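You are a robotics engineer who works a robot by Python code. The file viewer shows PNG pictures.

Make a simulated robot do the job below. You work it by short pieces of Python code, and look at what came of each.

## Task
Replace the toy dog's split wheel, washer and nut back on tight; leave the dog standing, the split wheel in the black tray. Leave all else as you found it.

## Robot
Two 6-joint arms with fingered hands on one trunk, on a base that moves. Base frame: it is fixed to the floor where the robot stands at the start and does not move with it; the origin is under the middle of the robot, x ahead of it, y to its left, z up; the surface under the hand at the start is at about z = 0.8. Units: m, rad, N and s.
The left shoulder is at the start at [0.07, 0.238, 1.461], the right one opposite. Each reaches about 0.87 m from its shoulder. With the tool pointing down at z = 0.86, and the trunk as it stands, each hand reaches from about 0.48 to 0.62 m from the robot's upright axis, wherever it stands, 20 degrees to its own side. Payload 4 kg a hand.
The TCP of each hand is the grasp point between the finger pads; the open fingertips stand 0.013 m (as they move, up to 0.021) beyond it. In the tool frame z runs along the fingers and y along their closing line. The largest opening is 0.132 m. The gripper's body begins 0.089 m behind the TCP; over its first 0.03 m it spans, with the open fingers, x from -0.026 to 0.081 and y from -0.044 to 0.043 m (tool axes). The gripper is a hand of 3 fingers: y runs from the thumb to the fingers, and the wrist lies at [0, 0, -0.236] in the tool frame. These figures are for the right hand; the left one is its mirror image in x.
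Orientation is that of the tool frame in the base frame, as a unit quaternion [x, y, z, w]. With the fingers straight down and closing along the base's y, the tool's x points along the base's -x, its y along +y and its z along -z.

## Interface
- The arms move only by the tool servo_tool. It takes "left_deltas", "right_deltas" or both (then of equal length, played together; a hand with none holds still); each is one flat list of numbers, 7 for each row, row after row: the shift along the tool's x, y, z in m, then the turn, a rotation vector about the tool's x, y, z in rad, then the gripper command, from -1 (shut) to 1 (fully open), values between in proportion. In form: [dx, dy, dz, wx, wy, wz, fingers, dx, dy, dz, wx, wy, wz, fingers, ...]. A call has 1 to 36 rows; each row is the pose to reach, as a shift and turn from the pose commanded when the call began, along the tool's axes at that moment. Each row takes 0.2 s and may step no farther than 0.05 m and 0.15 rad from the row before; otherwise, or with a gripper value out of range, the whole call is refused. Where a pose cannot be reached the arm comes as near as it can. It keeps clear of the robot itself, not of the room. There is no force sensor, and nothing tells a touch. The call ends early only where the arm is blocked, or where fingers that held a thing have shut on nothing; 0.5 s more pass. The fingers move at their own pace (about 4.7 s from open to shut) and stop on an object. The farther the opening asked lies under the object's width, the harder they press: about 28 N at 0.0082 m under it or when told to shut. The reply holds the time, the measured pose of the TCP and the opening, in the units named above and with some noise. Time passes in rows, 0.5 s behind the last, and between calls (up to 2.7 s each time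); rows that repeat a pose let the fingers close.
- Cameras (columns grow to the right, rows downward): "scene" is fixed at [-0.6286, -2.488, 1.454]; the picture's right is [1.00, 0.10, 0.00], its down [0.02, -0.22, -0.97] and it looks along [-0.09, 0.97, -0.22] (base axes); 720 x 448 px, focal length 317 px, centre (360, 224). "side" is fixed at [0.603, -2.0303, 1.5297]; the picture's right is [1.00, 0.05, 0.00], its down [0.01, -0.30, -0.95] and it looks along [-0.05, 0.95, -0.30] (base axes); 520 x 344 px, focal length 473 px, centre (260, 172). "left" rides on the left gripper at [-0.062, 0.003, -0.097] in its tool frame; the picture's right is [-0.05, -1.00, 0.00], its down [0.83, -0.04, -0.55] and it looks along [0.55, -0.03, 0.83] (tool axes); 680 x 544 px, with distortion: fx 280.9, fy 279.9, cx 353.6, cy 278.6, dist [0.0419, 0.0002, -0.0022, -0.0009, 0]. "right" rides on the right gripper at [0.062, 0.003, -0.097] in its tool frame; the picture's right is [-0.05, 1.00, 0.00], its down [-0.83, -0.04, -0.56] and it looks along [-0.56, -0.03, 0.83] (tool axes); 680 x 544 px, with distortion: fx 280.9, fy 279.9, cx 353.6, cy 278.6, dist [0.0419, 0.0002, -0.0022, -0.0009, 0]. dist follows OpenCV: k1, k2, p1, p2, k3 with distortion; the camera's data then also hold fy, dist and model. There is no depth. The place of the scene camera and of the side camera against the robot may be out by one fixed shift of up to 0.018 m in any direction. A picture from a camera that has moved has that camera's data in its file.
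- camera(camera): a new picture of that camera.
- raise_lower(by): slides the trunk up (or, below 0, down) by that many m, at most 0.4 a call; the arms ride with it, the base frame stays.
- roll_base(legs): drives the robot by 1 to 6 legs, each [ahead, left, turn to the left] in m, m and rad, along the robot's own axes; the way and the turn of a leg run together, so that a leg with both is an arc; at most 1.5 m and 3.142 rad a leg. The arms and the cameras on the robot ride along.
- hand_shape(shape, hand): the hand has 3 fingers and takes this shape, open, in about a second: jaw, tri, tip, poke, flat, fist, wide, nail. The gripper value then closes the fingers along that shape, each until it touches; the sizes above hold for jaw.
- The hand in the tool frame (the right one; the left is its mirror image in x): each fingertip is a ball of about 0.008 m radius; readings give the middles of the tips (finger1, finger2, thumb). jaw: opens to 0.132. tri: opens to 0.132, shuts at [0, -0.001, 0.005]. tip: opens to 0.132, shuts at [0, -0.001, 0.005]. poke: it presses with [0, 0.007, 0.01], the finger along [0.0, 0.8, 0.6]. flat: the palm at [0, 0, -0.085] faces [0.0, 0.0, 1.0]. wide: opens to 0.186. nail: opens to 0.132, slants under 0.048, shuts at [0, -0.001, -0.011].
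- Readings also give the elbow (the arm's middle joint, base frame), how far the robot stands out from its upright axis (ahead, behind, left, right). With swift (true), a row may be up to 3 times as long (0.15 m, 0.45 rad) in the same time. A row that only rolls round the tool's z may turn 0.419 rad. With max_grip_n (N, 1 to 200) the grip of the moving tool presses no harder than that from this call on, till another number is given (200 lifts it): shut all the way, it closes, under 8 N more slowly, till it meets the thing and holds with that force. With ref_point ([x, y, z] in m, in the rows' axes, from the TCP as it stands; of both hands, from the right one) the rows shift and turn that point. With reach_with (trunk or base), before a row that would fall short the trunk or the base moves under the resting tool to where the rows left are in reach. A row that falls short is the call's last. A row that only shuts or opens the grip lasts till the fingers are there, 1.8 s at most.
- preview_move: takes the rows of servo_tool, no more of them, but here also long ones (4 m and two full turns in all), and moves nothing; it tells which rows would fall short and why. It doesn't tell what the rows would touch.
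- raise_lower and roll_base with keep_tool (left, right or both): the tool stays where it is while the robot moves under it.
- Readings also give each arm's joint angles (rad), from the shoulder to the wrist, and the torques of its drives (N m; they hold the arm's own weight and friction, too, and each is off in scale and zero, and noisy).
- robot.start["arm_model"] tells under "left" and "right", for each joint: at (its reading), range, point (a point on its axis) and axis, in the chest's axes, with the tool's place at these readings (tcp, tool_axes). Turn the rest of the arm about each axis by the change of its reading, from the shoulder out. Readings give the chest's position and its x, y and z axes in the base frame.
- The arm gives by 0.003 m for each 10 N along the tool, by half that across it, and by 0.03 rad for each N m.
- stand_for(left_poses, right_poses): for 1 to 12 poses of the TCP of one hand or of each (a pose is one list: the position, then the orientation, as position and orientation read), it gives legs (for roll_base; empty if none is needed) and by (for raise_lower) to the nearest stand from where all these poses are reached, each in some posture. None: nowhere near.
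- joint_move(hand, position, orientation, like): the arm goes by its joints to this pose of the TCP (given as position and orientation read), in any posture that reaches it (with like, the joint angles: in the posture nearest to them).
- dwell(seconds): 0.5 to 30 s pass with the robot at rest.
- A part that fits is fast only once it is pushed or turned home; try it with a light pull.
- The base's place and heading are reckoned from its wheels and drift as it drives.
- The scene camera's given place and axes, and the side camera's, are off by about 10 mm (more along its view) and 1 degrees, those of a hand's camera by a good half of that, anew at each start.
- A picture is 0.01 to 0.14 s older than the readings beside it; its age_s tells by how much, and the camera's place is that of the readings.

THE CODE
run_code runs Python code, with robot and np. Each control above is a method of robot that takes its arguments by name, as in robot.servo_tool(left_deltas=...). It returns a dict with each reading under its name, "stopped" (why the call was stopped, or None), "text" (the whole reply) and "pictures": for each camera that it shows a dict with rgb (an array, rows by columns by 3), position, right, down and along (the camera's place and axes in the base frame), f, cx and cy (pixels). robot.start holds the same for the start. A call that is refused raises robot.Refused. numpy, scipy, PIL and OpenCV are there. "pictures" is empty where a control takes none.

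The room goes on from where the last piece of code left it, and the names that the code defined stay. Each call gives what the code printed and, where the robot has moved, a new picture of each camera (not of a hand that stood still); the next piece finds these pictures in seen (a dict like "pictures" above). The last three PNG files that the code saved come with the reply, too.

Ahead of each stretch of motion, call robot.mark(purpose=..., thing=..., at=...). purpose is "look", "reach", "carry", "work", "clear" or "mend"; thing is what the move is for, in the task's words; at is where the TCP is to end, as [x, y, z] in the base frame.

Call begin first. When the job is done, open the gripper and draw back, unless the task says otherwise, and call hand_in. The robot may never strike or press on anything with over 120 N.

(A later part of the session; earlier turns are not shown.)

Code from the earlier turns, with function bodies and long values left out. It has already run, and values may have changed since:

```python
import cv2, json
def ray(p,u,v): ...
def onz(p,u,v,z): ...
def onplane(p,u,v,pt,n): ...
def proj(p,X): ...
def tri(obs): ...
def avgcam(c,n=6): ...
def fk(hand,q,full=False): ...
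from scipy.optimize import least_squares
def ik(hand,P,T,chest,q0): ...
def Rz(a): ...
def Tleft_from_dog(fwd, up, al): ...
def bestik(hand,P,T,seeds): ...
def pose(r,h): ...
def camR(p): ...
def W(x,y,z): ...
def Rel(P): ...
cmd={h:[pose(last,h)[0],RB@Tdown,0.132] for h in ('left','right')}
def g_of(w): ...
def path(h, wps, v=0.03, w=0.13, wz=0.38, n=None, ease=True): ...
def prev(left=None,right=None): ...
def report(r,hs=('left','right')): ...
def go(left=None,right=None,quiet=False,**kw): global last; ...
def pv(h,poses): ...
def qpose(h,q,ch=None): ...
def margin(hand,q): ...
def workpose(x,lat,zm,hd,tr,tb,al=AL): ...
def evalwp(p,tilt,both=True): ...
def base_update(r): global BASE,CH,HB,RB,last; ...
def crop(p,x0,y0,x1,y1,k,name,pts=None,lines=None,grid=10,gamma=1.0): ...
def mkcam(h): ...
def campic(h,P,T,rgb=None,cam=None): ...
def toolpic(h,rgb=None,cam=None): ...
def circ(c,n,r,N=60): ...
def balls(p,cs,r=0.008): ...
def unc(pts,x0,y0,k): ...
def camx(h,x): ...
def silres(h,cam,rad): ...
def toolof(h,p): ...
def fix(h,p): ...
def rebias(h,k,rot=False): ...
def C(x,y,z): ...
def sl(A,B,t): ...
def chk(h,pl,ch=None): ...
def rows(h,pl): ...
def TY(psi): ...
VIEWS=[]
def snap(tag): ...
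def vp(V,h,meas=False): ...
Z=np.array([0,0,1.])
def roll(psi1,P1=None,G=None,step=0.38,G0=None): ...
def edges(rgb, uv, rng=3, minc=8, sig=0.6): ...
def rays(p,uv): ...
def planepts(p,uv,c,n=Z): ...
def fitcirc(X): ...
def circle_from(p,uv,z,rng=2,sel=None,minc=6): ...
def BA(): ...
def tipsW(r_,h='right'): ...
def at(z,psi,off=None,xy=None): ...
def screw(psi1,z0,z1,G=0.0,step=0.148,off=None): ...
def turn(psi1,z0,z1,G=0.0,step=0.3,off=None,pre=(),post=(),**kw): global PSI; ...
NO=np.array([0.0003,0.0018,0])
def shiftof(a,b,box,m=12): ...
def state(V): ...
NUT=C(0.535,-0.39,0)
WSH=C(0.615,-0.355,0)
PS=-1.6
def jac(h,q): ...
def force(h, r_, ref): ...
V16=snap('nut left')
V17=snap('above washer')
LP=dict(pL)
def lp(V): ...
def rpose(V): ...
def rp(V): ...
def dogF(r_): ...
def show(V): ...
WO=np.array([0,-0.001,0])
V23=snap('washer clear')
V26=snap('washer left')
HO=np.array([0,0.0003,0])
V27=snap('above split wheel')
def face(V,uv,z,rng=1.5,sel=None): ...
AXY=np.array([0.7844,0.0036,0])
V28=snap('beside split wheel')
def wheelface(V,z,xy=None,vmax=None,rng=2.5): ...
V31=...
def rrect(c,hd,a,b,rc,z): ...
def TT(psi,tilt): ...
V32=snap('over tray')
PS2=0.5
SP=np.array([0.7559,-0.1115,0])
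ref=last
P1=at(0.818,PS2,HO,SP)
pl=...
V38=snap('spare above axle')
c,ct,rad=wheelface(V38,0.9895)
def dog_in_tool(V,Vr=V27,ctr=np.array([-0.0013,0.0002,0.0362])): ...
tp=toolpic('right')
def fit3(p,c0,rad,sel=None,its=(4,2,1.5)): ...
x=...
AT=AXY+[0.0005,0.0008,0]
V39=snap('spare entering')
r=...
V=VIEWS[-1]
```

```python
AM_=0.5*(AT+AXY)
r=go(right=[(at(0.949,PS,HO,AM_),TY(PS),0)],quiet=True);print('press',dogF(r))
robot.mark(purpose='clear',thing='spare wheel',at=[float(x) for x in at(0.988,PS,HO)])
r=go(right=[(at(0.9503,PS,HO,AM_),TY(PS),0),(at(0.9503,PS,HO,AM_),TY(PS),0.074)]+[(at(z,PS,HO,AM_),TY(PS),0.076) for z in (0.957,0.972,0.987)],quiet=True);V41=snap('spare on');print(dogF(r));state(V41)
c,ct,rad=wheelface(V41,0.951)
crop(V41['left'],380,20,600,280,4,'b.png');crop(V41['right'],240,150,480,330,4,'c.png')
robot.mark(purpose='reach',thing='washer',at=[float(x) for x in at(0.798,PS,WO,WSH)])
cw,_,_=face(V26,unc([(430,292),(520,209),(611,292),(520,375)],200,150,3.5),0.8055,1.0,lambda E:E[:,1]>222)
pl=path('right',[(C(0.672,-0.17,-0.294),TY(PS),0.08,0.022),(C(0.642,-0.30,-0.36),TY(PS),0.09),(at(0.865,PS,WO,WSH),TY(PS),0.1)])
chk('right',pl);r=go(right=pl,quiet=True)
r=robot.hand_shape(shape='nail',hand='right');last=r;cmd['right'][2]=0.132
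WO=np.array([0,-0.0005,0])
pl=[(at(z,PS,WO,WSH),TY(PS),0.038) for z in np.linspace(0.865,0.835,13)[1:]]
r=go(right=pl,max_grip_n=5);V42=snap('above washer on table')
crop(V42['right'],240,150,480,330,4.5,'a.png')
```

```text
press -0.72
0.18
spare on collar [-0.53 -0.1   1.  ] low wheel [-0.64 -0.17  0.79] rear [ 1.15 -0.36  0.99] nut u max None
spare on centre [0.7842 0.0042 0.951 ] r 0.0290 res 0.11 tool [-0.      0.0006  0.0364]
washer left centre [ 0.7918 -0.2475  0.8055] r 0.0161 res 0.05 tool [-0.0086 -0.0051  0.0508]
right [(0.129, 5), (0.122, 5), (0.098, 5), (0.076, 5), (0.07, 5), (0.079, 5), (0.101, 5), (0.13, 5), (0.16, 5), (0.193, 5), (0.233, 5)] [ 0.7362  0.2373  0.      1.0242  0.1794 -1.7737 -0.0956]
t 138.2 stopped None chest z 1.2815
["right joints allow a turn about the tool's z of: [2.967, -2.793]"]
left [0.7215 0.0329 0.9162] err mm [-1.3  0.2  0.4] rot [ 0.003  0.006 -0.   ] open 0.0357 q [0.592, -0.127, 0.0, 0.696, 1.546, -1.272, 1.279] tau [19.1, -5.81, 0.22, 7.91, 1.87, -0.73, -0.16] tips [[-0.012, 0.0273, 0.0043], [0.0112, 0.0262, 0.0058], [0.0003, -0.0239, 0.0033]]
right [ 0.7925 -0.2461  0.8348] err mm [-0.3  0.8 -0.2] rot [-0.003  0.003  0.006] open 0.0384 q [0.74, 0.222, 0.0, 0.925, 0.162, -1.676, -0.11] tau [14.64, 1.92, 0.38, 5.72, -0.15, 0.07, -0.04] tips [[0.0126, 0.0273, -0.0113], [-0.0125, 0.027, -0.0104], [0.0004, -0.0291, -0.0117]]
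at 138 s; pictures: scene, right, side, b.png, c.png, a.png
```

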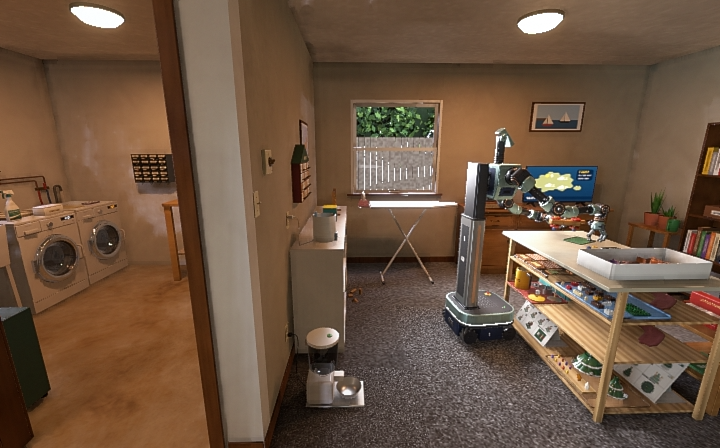

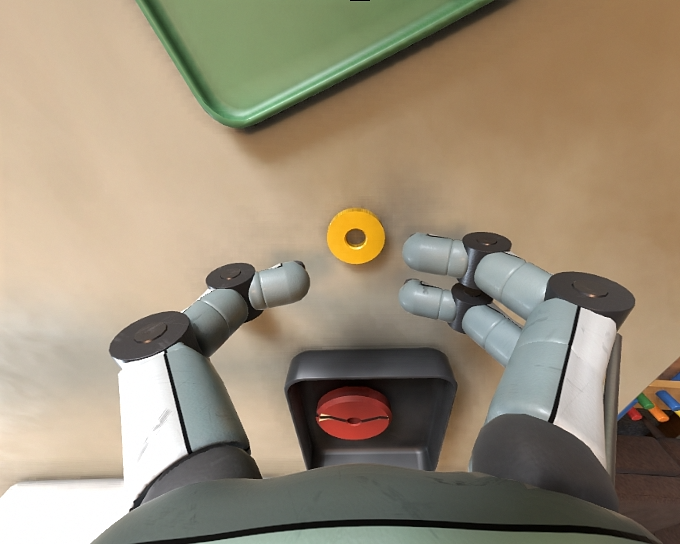

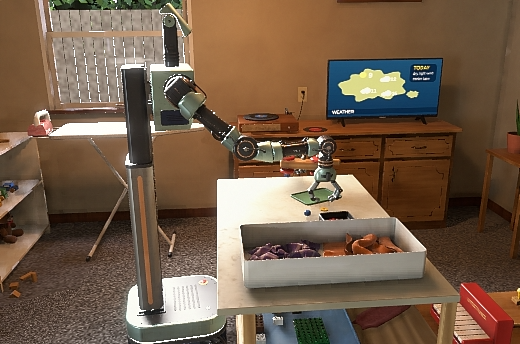

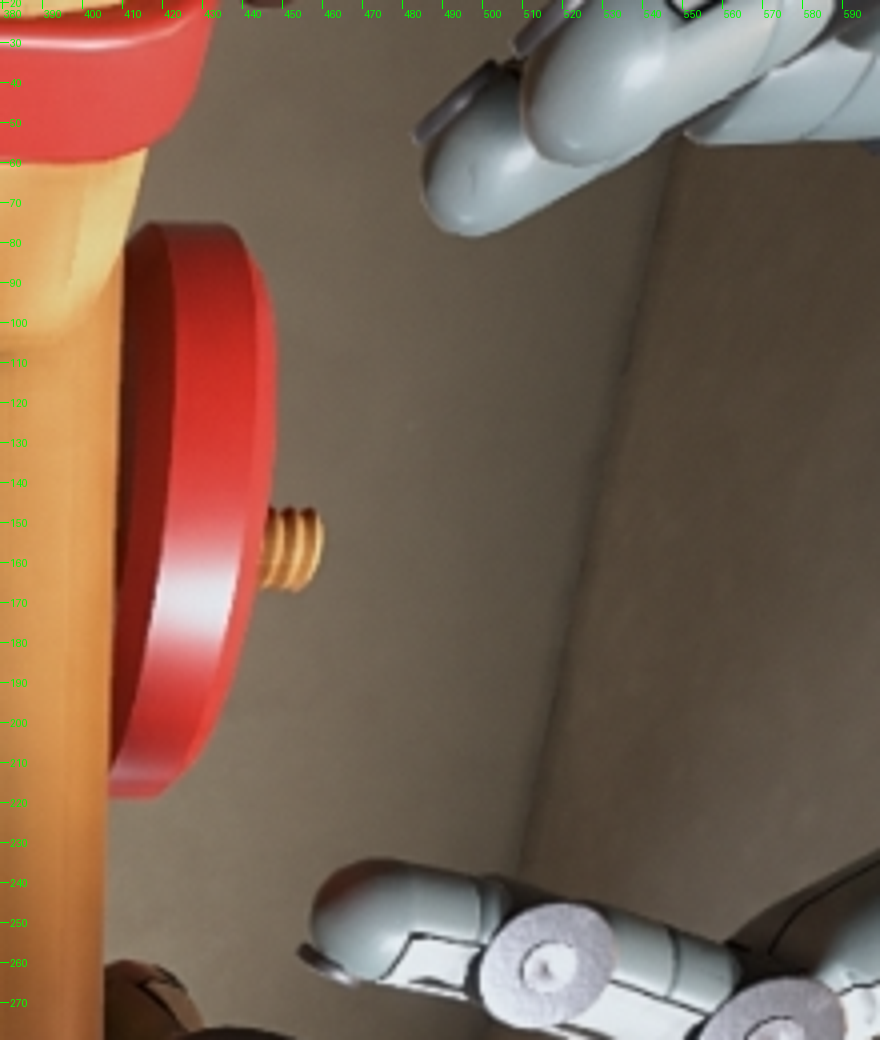

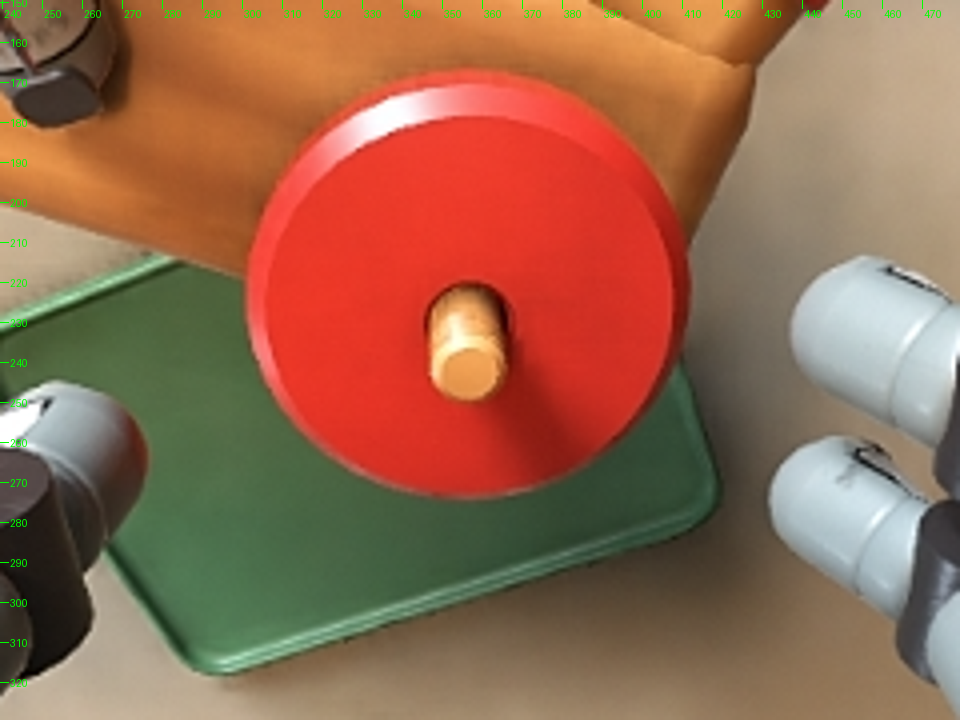

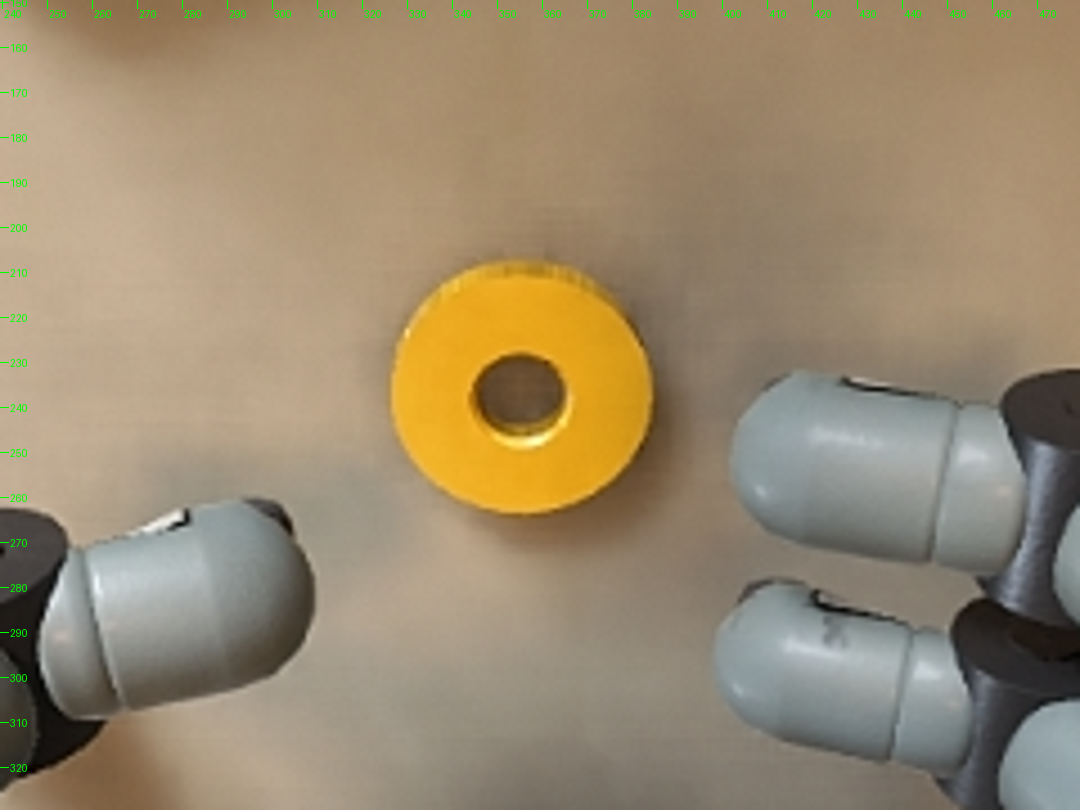

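```python
cw,ct,_=face(V42,unc([(391,390),(522,275),(654,390),(522,515)],240,150,4.5),0.8055,1.0,lambda E:E[:,1]>225)
WS2=WSH+TY(PS)@(np.r_[ct[:2],0]-WO);print(WS2-WSH)
ref=last
r=go(right=path('right',[(at(0.808,PS,WO,WS2),None,0.036,0.01),(at(0.7976,PS,WO,WS2),None,0.036,0.0035)]),quiet=True);F=force('right',r,ref);print(r['right_position'],F)
if F[2]<0.8:
    r=go(right=[(at(0.7968,PS,WO,WS2),TY(PS),0.036)],quiet=True);F=force('right',r,ref);print(r['right_position'],F)
V43=snap('nails on table')
r=go(right=[(cmd['right'][0],TY(PS),0)]*2,quiet=True,max_grip_n=5);print(r['right_opening'],force('right',r,ref));V44=snap('washer pinched 2')
if 0.019<r['right_opening']<0.026:
    robot.mark(purpose='carry',thing='washer',at=[float(x) for x in at(0.948,PS,WO)])
    r=go(right=[(at(z,PS,WO,WS2),TY(PS),0) for z in (0.7985,0.802,0.809,0.817)]);V45=snap('washer lifted')
crop(VIEWS[-1]['right'],270,170,450,330,5.5,'a.png');crop(V43['right'],270,170,450,330,5,'b.png')
```

```text
above washer on table centre [ 0.7924 -0.2482  0.8055] r 0.0160 res 0.04 tool [-0.0015 -0.0003  0.0292]
[ 0.0005 -0.0014  0.    ]
[0.7926, -0.247, 0.7978] [ 1.0267  0.1395 -1.2621]
[0.793, -0.2473, 0.7976] [-0.3218  0.4274  0.3223]
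0.0228 [ 1.1557 -0.3479  0.8077]
t 142.9 stopped None chest z 1.2815
["right joints allow a turn about the tool's z of: [2.967, -2.793]"]
left [0.7215 0.0329 0.9162] err mm [-1.3  0.2  0.4] rot [ 0.003  0.006 -0.   ] open 0.0357 q [0.59, -0.127, 0.0, 0.696, 1.546, -1.272, 1.279] tau [19.15, -5.89, 0.21, 7.77, 1.87, -0.73, -0.15] tips [[-0.012, 0.0273, 0.0043], [0.0112, 0.0262, 0.0058], [0.0003, -0.0239, 0.0033]]
right [ 0.7934 -0.2487  0.8173] err mm [ 0.1 -0.4  0.3] rot [-0.003  0.003  0.006] open 0.0219 q [0.744, 0.22, 0.0, 0.86, 0.159, -1.614, -0.119] tau [14.74, 2.39, 0.55, 5.89, 0.03, -0.14, -0.05] tips [[0.0125, 0.0175, -0.011], [-0.0117, 0.0176, -0.011], [0.0005, -0.0223, -0.0125]]
at 143 s; pictures: scene, right, side, a.png, b.png
```

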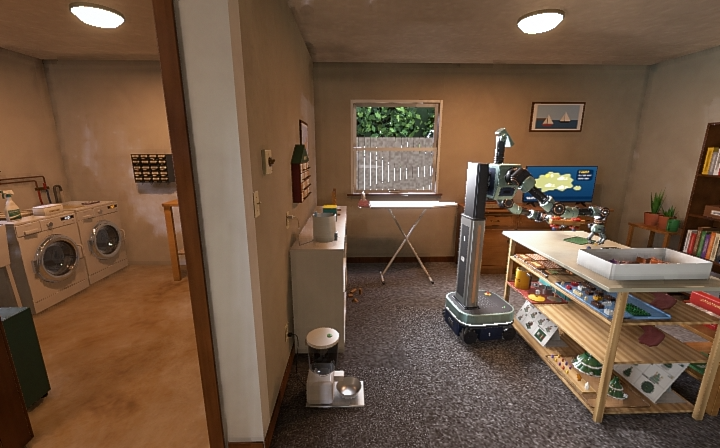

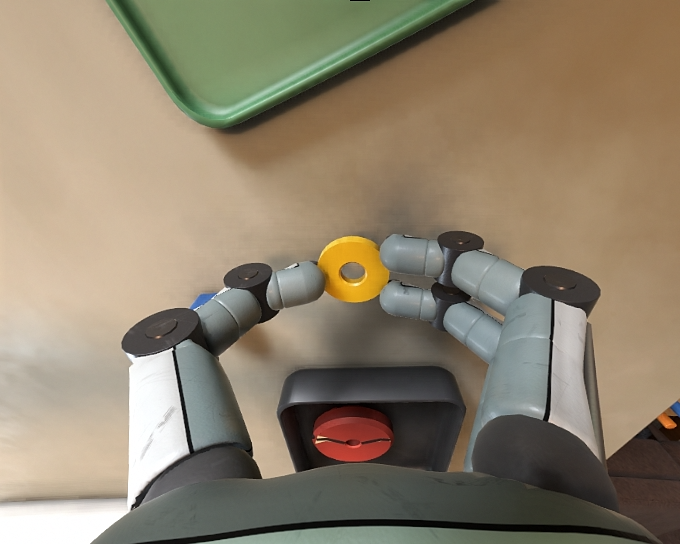

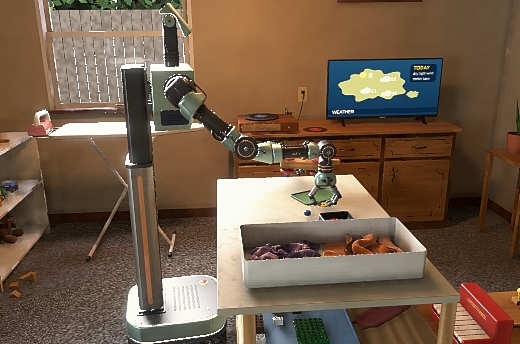

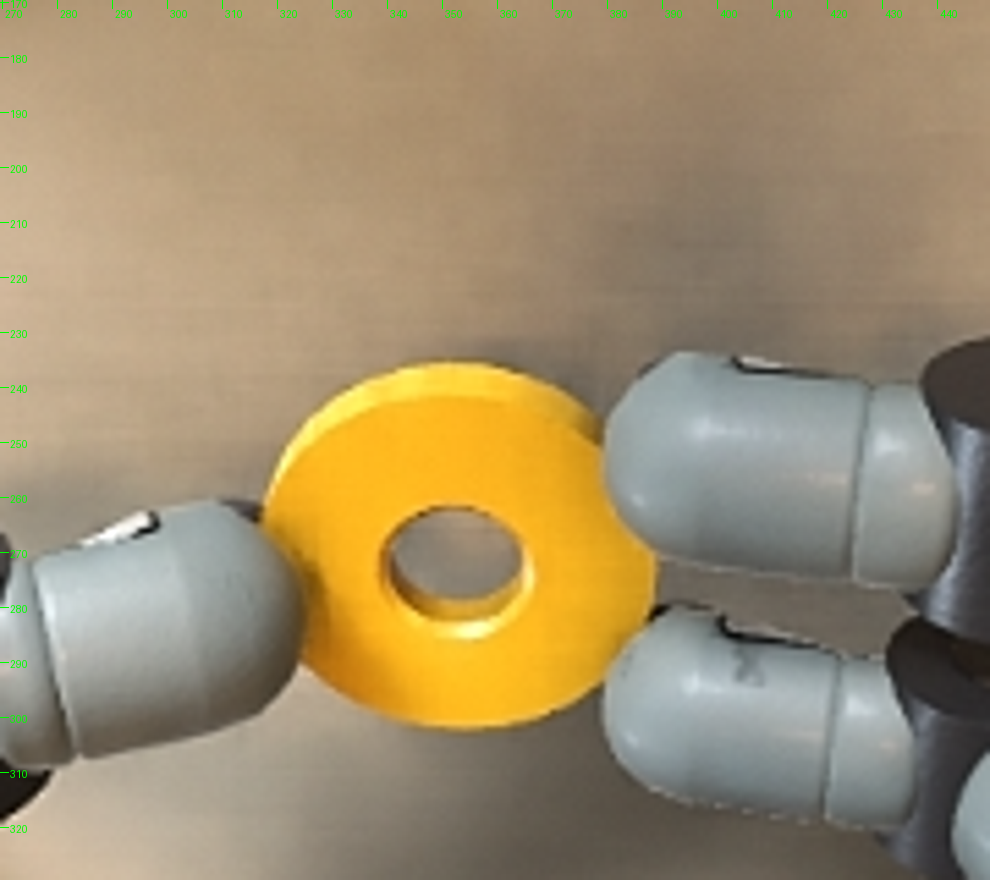

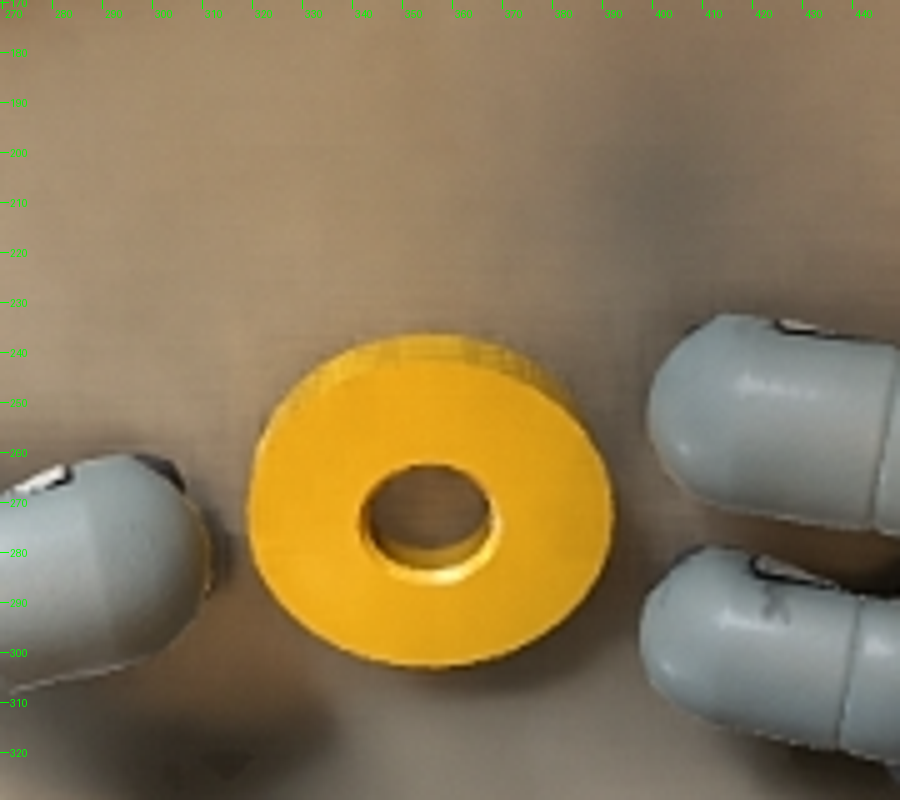

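```python
def washer_in_tool(V,zt=-0.0085):
    tp=toolpic('right',V['right']['rgb']);c=np.array([0,-0.0015,zt])
    for rng in (4,2):
        E=edges(tp['rgb'],proj(tp,circ(c,Z,0.0062,60)),rng if rng==2 else 3,8);E=E[E[:,1]<270]
        E2=edges(tp['rgb'],proj(tp,circ(c,Z,0.016,90)),rng,8);E2=E2[E2[:,1]>294]
        X=planepts(tp,E,c);X2=planepts(tp,E2,c)
        c[:2]=least_squares(lambda x:1000*np.r_[np.linalg.norm(X[:,:2]-x,axis=1)-0.0062,np.linalg.norm(X2[:,:2]-x,axis=1)-0.016],c[:2],loss='cauchy',f_scale=0.3,x_scale=0.001).x
    print(V['tag'],'washer in tool',c);return c
washer_in_tool(V23);WO=washer_in_tool(V45)*[1,1,0]
AT=np.array([0.7846,0.0042,0])
pl=path('right',[(at(0.84,PS,WO,WS2),None,0,0.015),(C(0.642,-0.31,-0.37),TY(PS),0),(C(0.669,-0.20,-0.305),TY(PS),0),(C(0.672,-0.135,-0.30),TY(PS),0,0.02),(at(0.975,PS,WO,AT),None,0,0.011),(at(0.970,PS,WO,AT),None,0,0.004)])
chk('right',pl);r=go(right=pl);V46=snap('washer above axle');print(dogF(r));state(V46)
washer_in_tool(V46);dog_in_tool(V41);dog_in_tool(V46);dog_in_tool(V23);show(V46)
```

```text
washer clear washer in tool [-0.0008 -0.0018 -0.0085]
washer lifted washer in tool [ 0.0001 -0.0022 -0.0085]
right [(0.336, 5), (0.288, 5), (0.235, 5), (0.186, 5), (0.145, 5), (0.111, 5), (0.089, 5), (0.085, 5), (0.1, 5), (0.117, 5), (0.128, 5), (0.136, 5), (0.147, 5), (0.147, 1), (0.141, 1), (0.14, 1)] [ 1.075  -0.2209  0.      0.742  -0.1065 -1.8278  0.1974]
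t 147.2 stopped None chest z 1.2802
["right joints allow a turn about the tool's z of: [2.793, -3.142]"]
left [0.7221 0.0342 0.9162] err mm [-0.7  1.5  0.4] rot [ 0.001  0.008 -0.001] open 0.0357 q [0.59, -0.127, 0.0, 0.698, 1.546, -1.272, 1.281] tau [19.25, -5.79, 0.25, 7.88, 1.87, -0.73, -0.15] tips [[-0.012, 0.0273, 0.0043], [0.0112, 0.0262, 0.0058], [0.0003, -0.0239, 0.0033]]
right [0.7863 0.0033 0.9701] err mm [-0.4 -1.3  0.1] rot [-0.002  0.004  0.003] open 0.0219 q [1.087, -0.22, 0.0, 0.716, -0.106, -1.812, 0.194] tau [16.54, -3.34, 0.21, 5.94, -0.1, -0.09, -0.09] tips [[0.0125, 0.0175, -0.011], [-0.0117, 0.0176, -0.011], [0.0005, -0.0223, -0.0125]]
0.21
washer above axle collar [-0.52 -0.1   1.  ] low wheel [-0.58 -0.34  0.8 ] rear [ 1.15 -0.34  0.99] nut u max None
washer above axle washer in tool [ 0.     -0.0023 -0.0085]
spare on axle in tool [-0.0003 -0.0002  0.0358] res px 0.1
washer above axle axle in tool [ 0.0008 -0.0035  0.0171] res px 0.57
washer clear axle in tool [-0.0004 -0.0013  0.0187] res px 0.34
at 147 s; pictures: scene, right, side, a.png, b.png
```

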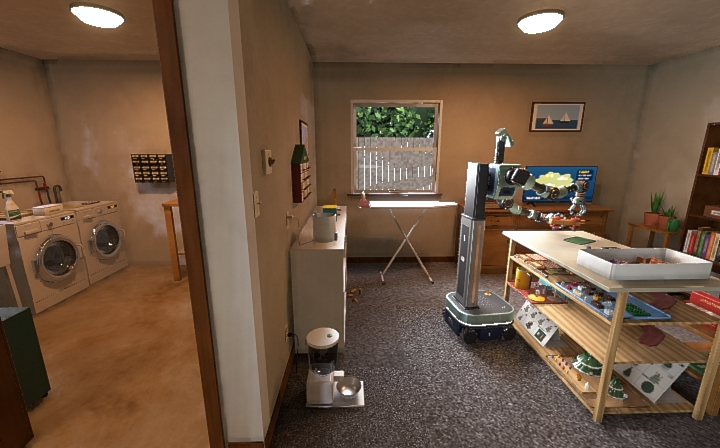

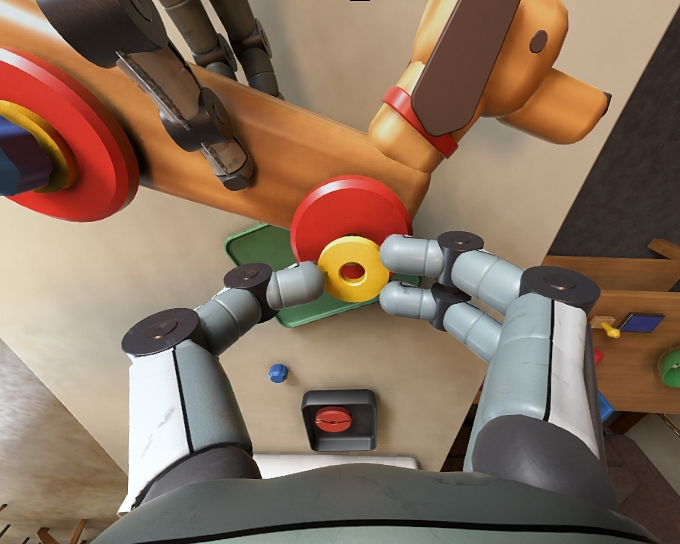

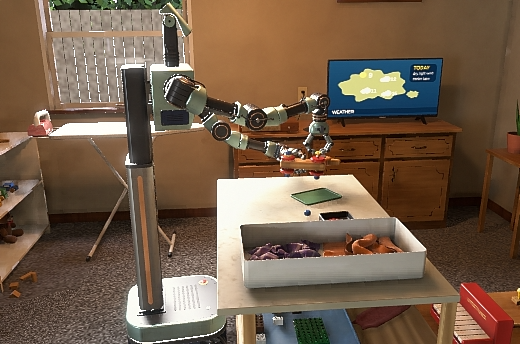

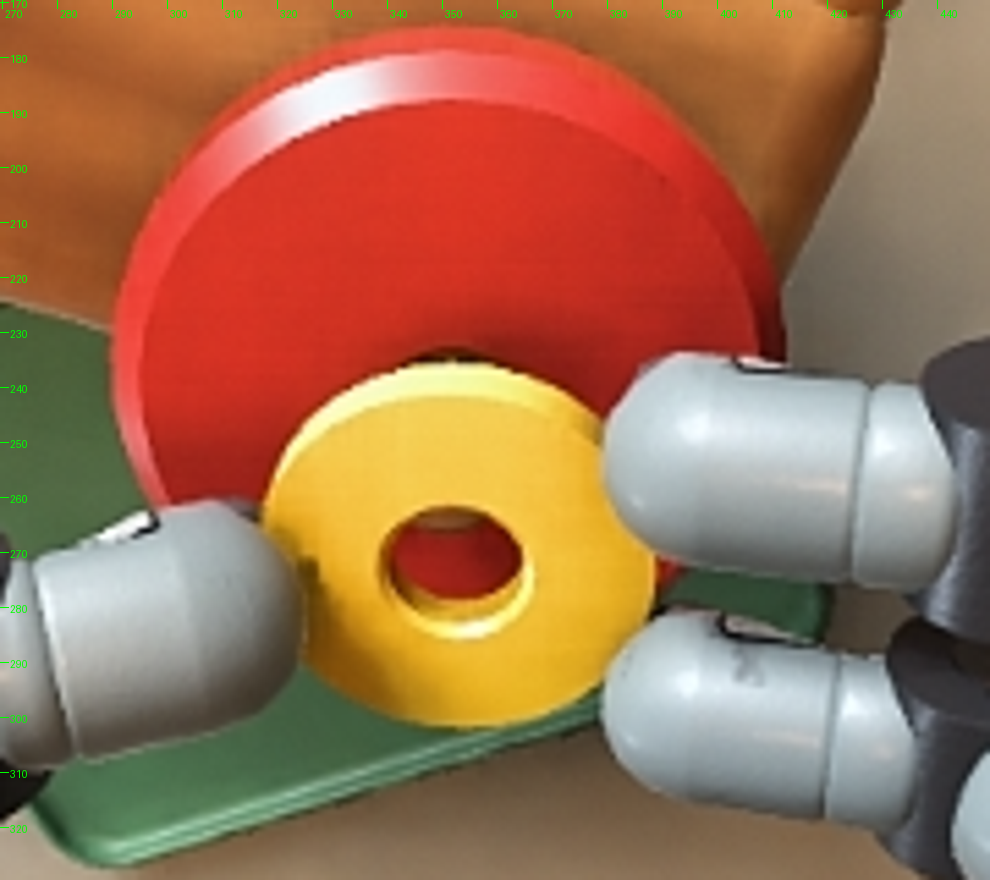

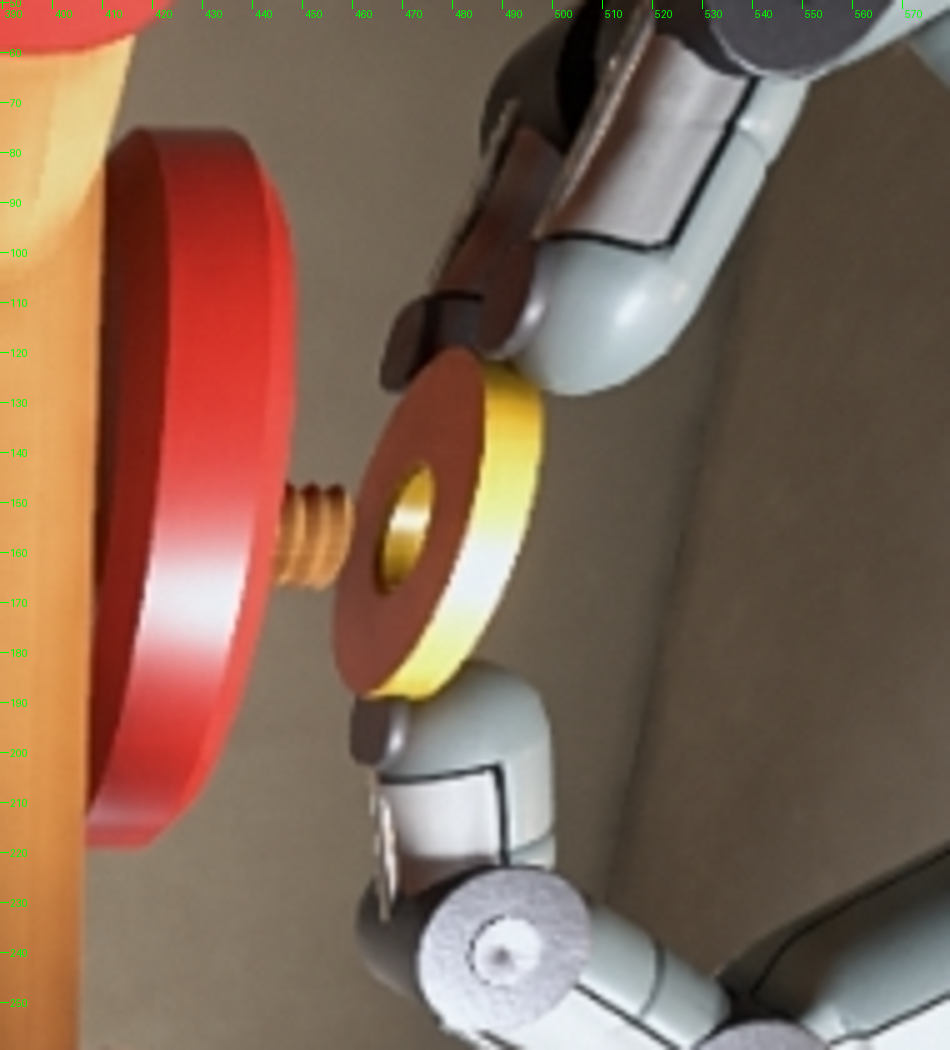

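```python
AT=AT+TY(PS)@np.array([0.0007,-0.0008,0]);print(AT)
r=go(right=[(at(z,PS,WO,AT),TY(PS),0) for z in (0.967,0.9645,0.9625,0.9605)],quiet=True);print(r['right_position'],dogF(r),r['right_opening']);V47=snap('washer entering');state(V47);w=washer_in_tool(V47)
crop(V47['right'],270,170,450,330,5,'c.png')
if dogF(r)>-0.4 and np.linalg.norm(w[:2]-WO[:2])<0.0015:
    r=go(right=[(at(z,PS,WO,AT),TY(PS),0) for z in (0.957,0.953,0.950,0.948)]);print(dogF(r));V48=snap('washer seated');state(V48)
show(VIEWS[-1])
```

```text
[0.7837 0.0047 0.    ]
[0.7863, 0.0042, 0.9591] 0.06 0.0219
washer entering collar [-0.51 -0.11  1.  ] low wheel [-0.59 -0.34  0.8 ] rear [ 1.15 -0.35  0.99] nut u max None
washer entering washer in tool [-0.     -0.0023 -0.0085]
t 149.4 stopped None chest z 1.2802
["right joints allow a turn about the tool's z of: [2.793, -3.142]"]
left [0.7219 0.0344 0.9158] err mm [-0.9  1.7 -0. ] rot [ 0.001  0.008 -0.001] open 0.0357 q [0.59, -0.127, 0.0, 0.698, 1.546, -1.272, 1.281] tau [19.43, -5.9, 0.2, 8.32, 2.02, -0.75, -0.12] tips [[-0.012, 0.0273, 0.0043], [0.0112, 0.0262, 0.0058], [0.0003, -0.0239, 0.0033]]
right [0.7847 0.004  0.9491] err mm [-1.1 -1.1  1.1] rot [-0.003  0.003  0.006] open 0.0219 q [1.066, -0.222, 0.0, 0.686, -0.11, -1.763, 0.197] tau [16.68, -3.25, 0.11, 6.01, 0.03, -0.01, -0.04] tips [[0.0125, 0.0175, -0.011], [-0.0117, 0.0176, -0.011], [0.0005, -0.0223, -0.0125]]
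-0.41
washer seated collar [-1.07 -0.25  0.99] low wheel [-1.23 -0.56  0.8 ] rear [ 1.52 -1.03  0.99] nut u max None
at 149 s; pictures: scene, right, side, c.png, a.png, b.png
```

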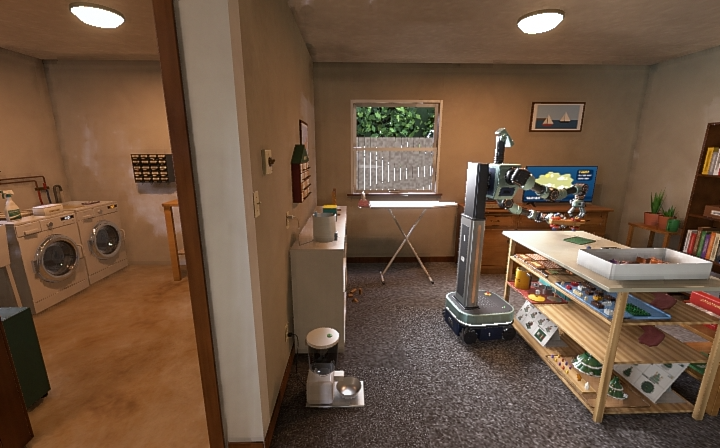

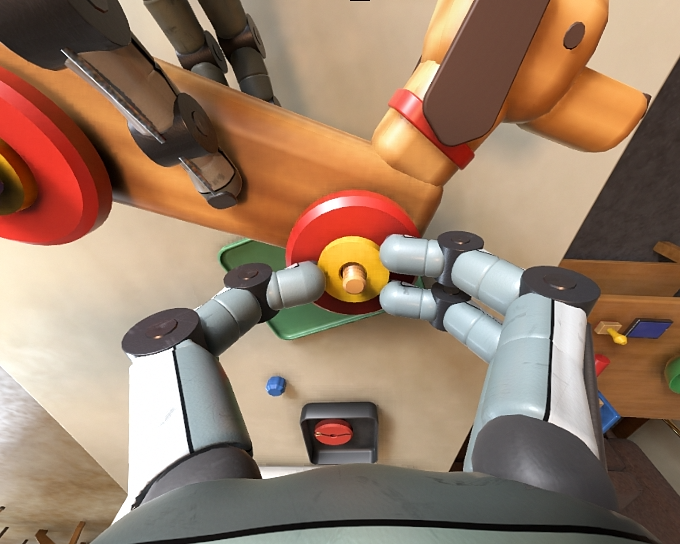

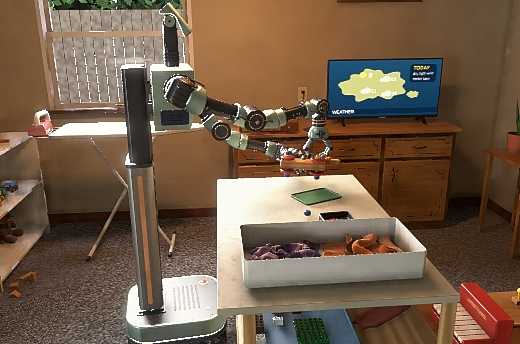

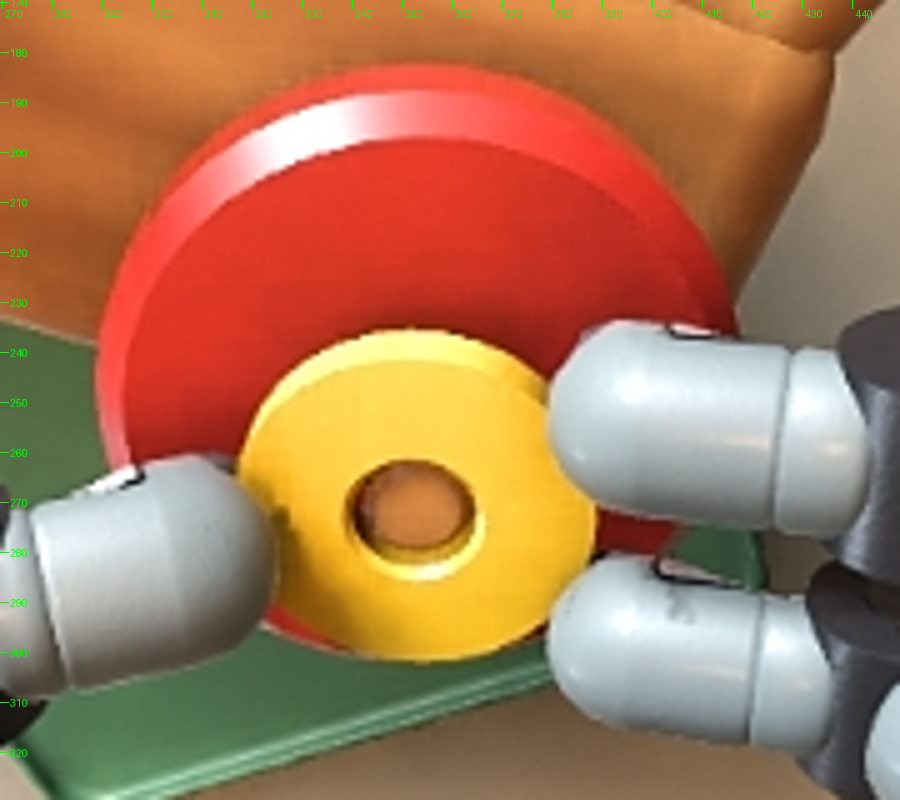

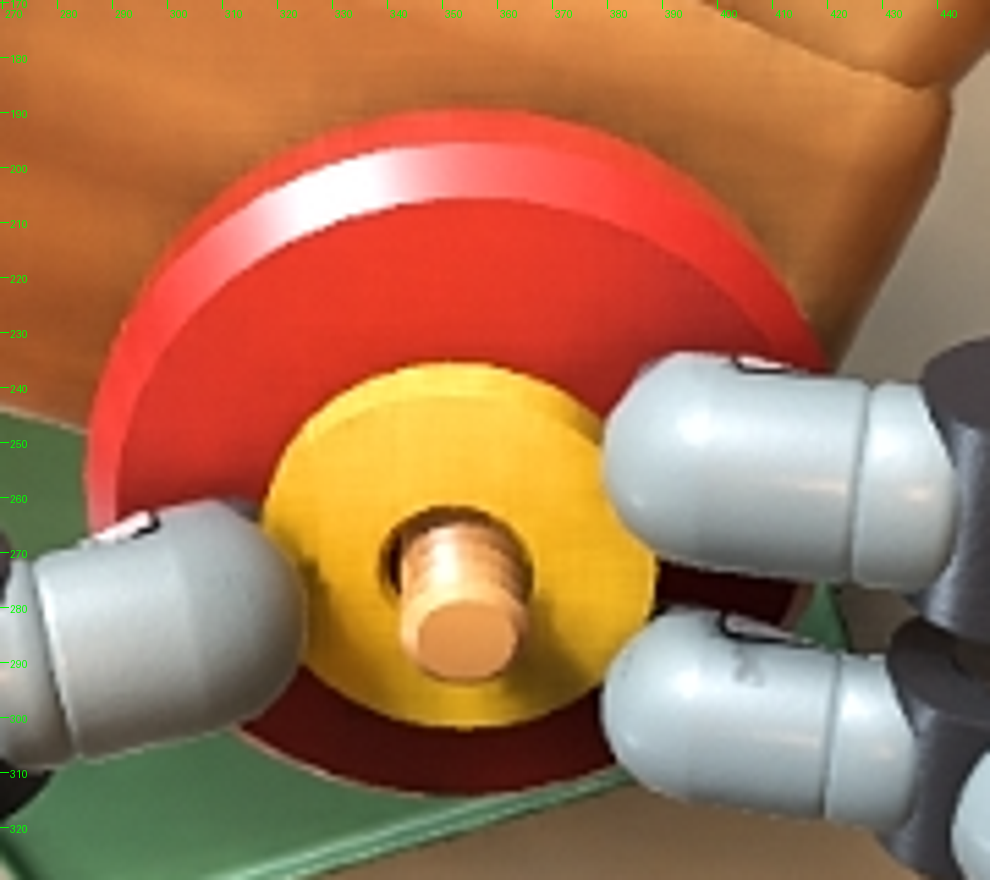

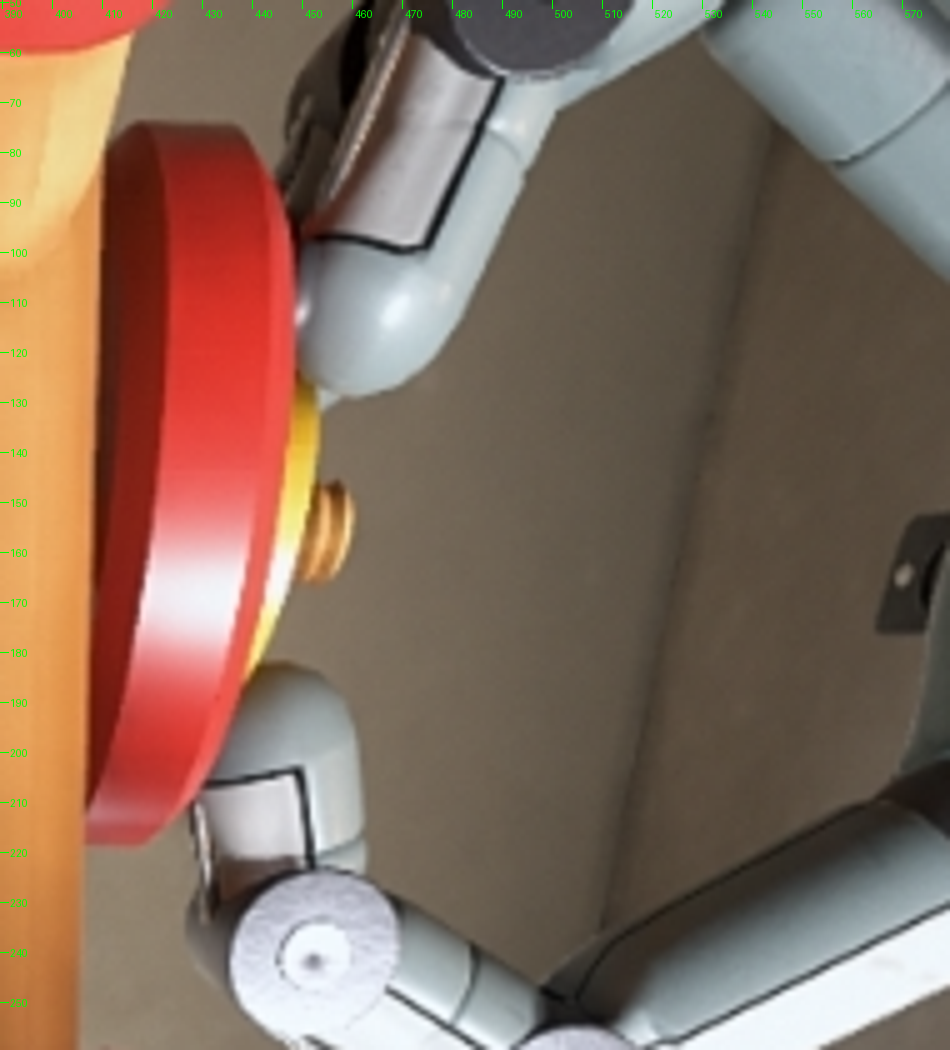

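```python
robot.mark(purpose='clear',thing='washer',at=[float(x) for x in at(0.98,PS,WO,AT)])
r=go(right=[(at(0.9485,PS,WO,AT),TY(PS),0),(at(0.9485,PS,WO,AT),TY(PS),0.034)]+[(at(z,PS,WO,AT),TY(PS),0.036) for z in (0.954,0.966,0.98)],quiet=True);V49=snap('washer on');print(dogF(r));state(V49)
crop(V49['left'],400,100,500,200,8,'b.png');crop(V49['right'],270,160,450,310,5.5,'c.png')
PN=-0.3
print('nut',onz(rp(V16),*unc([(316,377)],240,150,4)[0],0.8205),onz(rp(V32),*(668,32),0.8205))
robot.mark(purpose='reach',thing='nut',at=[float(x) for x in at(0.8155,PN,NO,NUT)])
pl=path('right',[(C(0.672,-0.17,-0.298),TY(-1.3),0.045,0.022),(C(0.634,-0.30,-0.36),TY(-0.75),0.06),(at(0.868,PN,NO,NUT+[0.012,0.008,0]),TY(PN),0.07)])
chk('right',pl);r=go(right=pl,quiet=True);PSI=PN
r=robot.hand_shape(shape='jaw',hand='right');last=r;cmd['right'][2]=0.132
P0_=cmd['right'][0];P1=at(0.848,PN,NO,NUT)
r=go(right=[(P0_+(P1-P0_)*t,TY(PN),0.04) for t in np.linspace(0,1,12)[1:]],max_grip_n=15);V50=snap('above nut on table')
crop(V50['right'],240,150,480,330,4.5,'a.png')
```

```text
0.24
washer on collar [-0.63 -0.11  1.  ] low wheel [-0.62 -0.24  0.8 ] rear [ 1.19 -0.36  0.99] nut u max None
nut [ 0.7202 -0.3018  0.8205] [ 0.7218 -0.3053  0.8205]
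right [(0.147, 5), (0.136, 5), (0.109, 5), (0.082, 5), (0.071, 5), (0.074, 5), (0.086, 5), (0.102, 5), (0.112, 5), (0.111, 5), (0.106, 5), (0.105, 5), (0.112, 5)] [ 0.5005  0.3796  0.      1.3799  0.3506 -1.8951 -1.3447]
t 158.8 stopped None chest z 1.282
["right joints allow a turn about the tool's z of: [4.363, -1.571]"]
left [0.7231 0.0331 0.9157] err mm [ 0.3  0.4 -0.1] rot [ 0.003  0.006 -0.   ] open 0.0357 q [0.592, -0.127, 0.0, 0.693, 1.548, -1.272, 1.279] tau [19.27, -5.93, 0.28, 7.86, 1.86, -0.75, -0.15] tips [[-0.012, 0.0273, 0.0043], [0.0112, 0.0262, 0.0058], [0.0003, -0.0239, 0.0033]]
right [ 0.7221 -0.3033  0.8484] err mm [-1.1 -1.4  0.4] rot [ 0.004  0.004 -0.001] open 0.04 q [0.45, 0.391, 0.0, 1.384, 0.368, -1.847, -1.344] tau [11.89, 4.23, 0.32, 5.57, -0.18, -0.02, -0.06] tips [[0.0122, 0.0274, 0.0048], [-0.0123, 0.0283, 0.0042], [0.0002, -0.0289, 0.0047]]
at 159 s; pictures: scene, right, side, b.png, c.png, a.png
```

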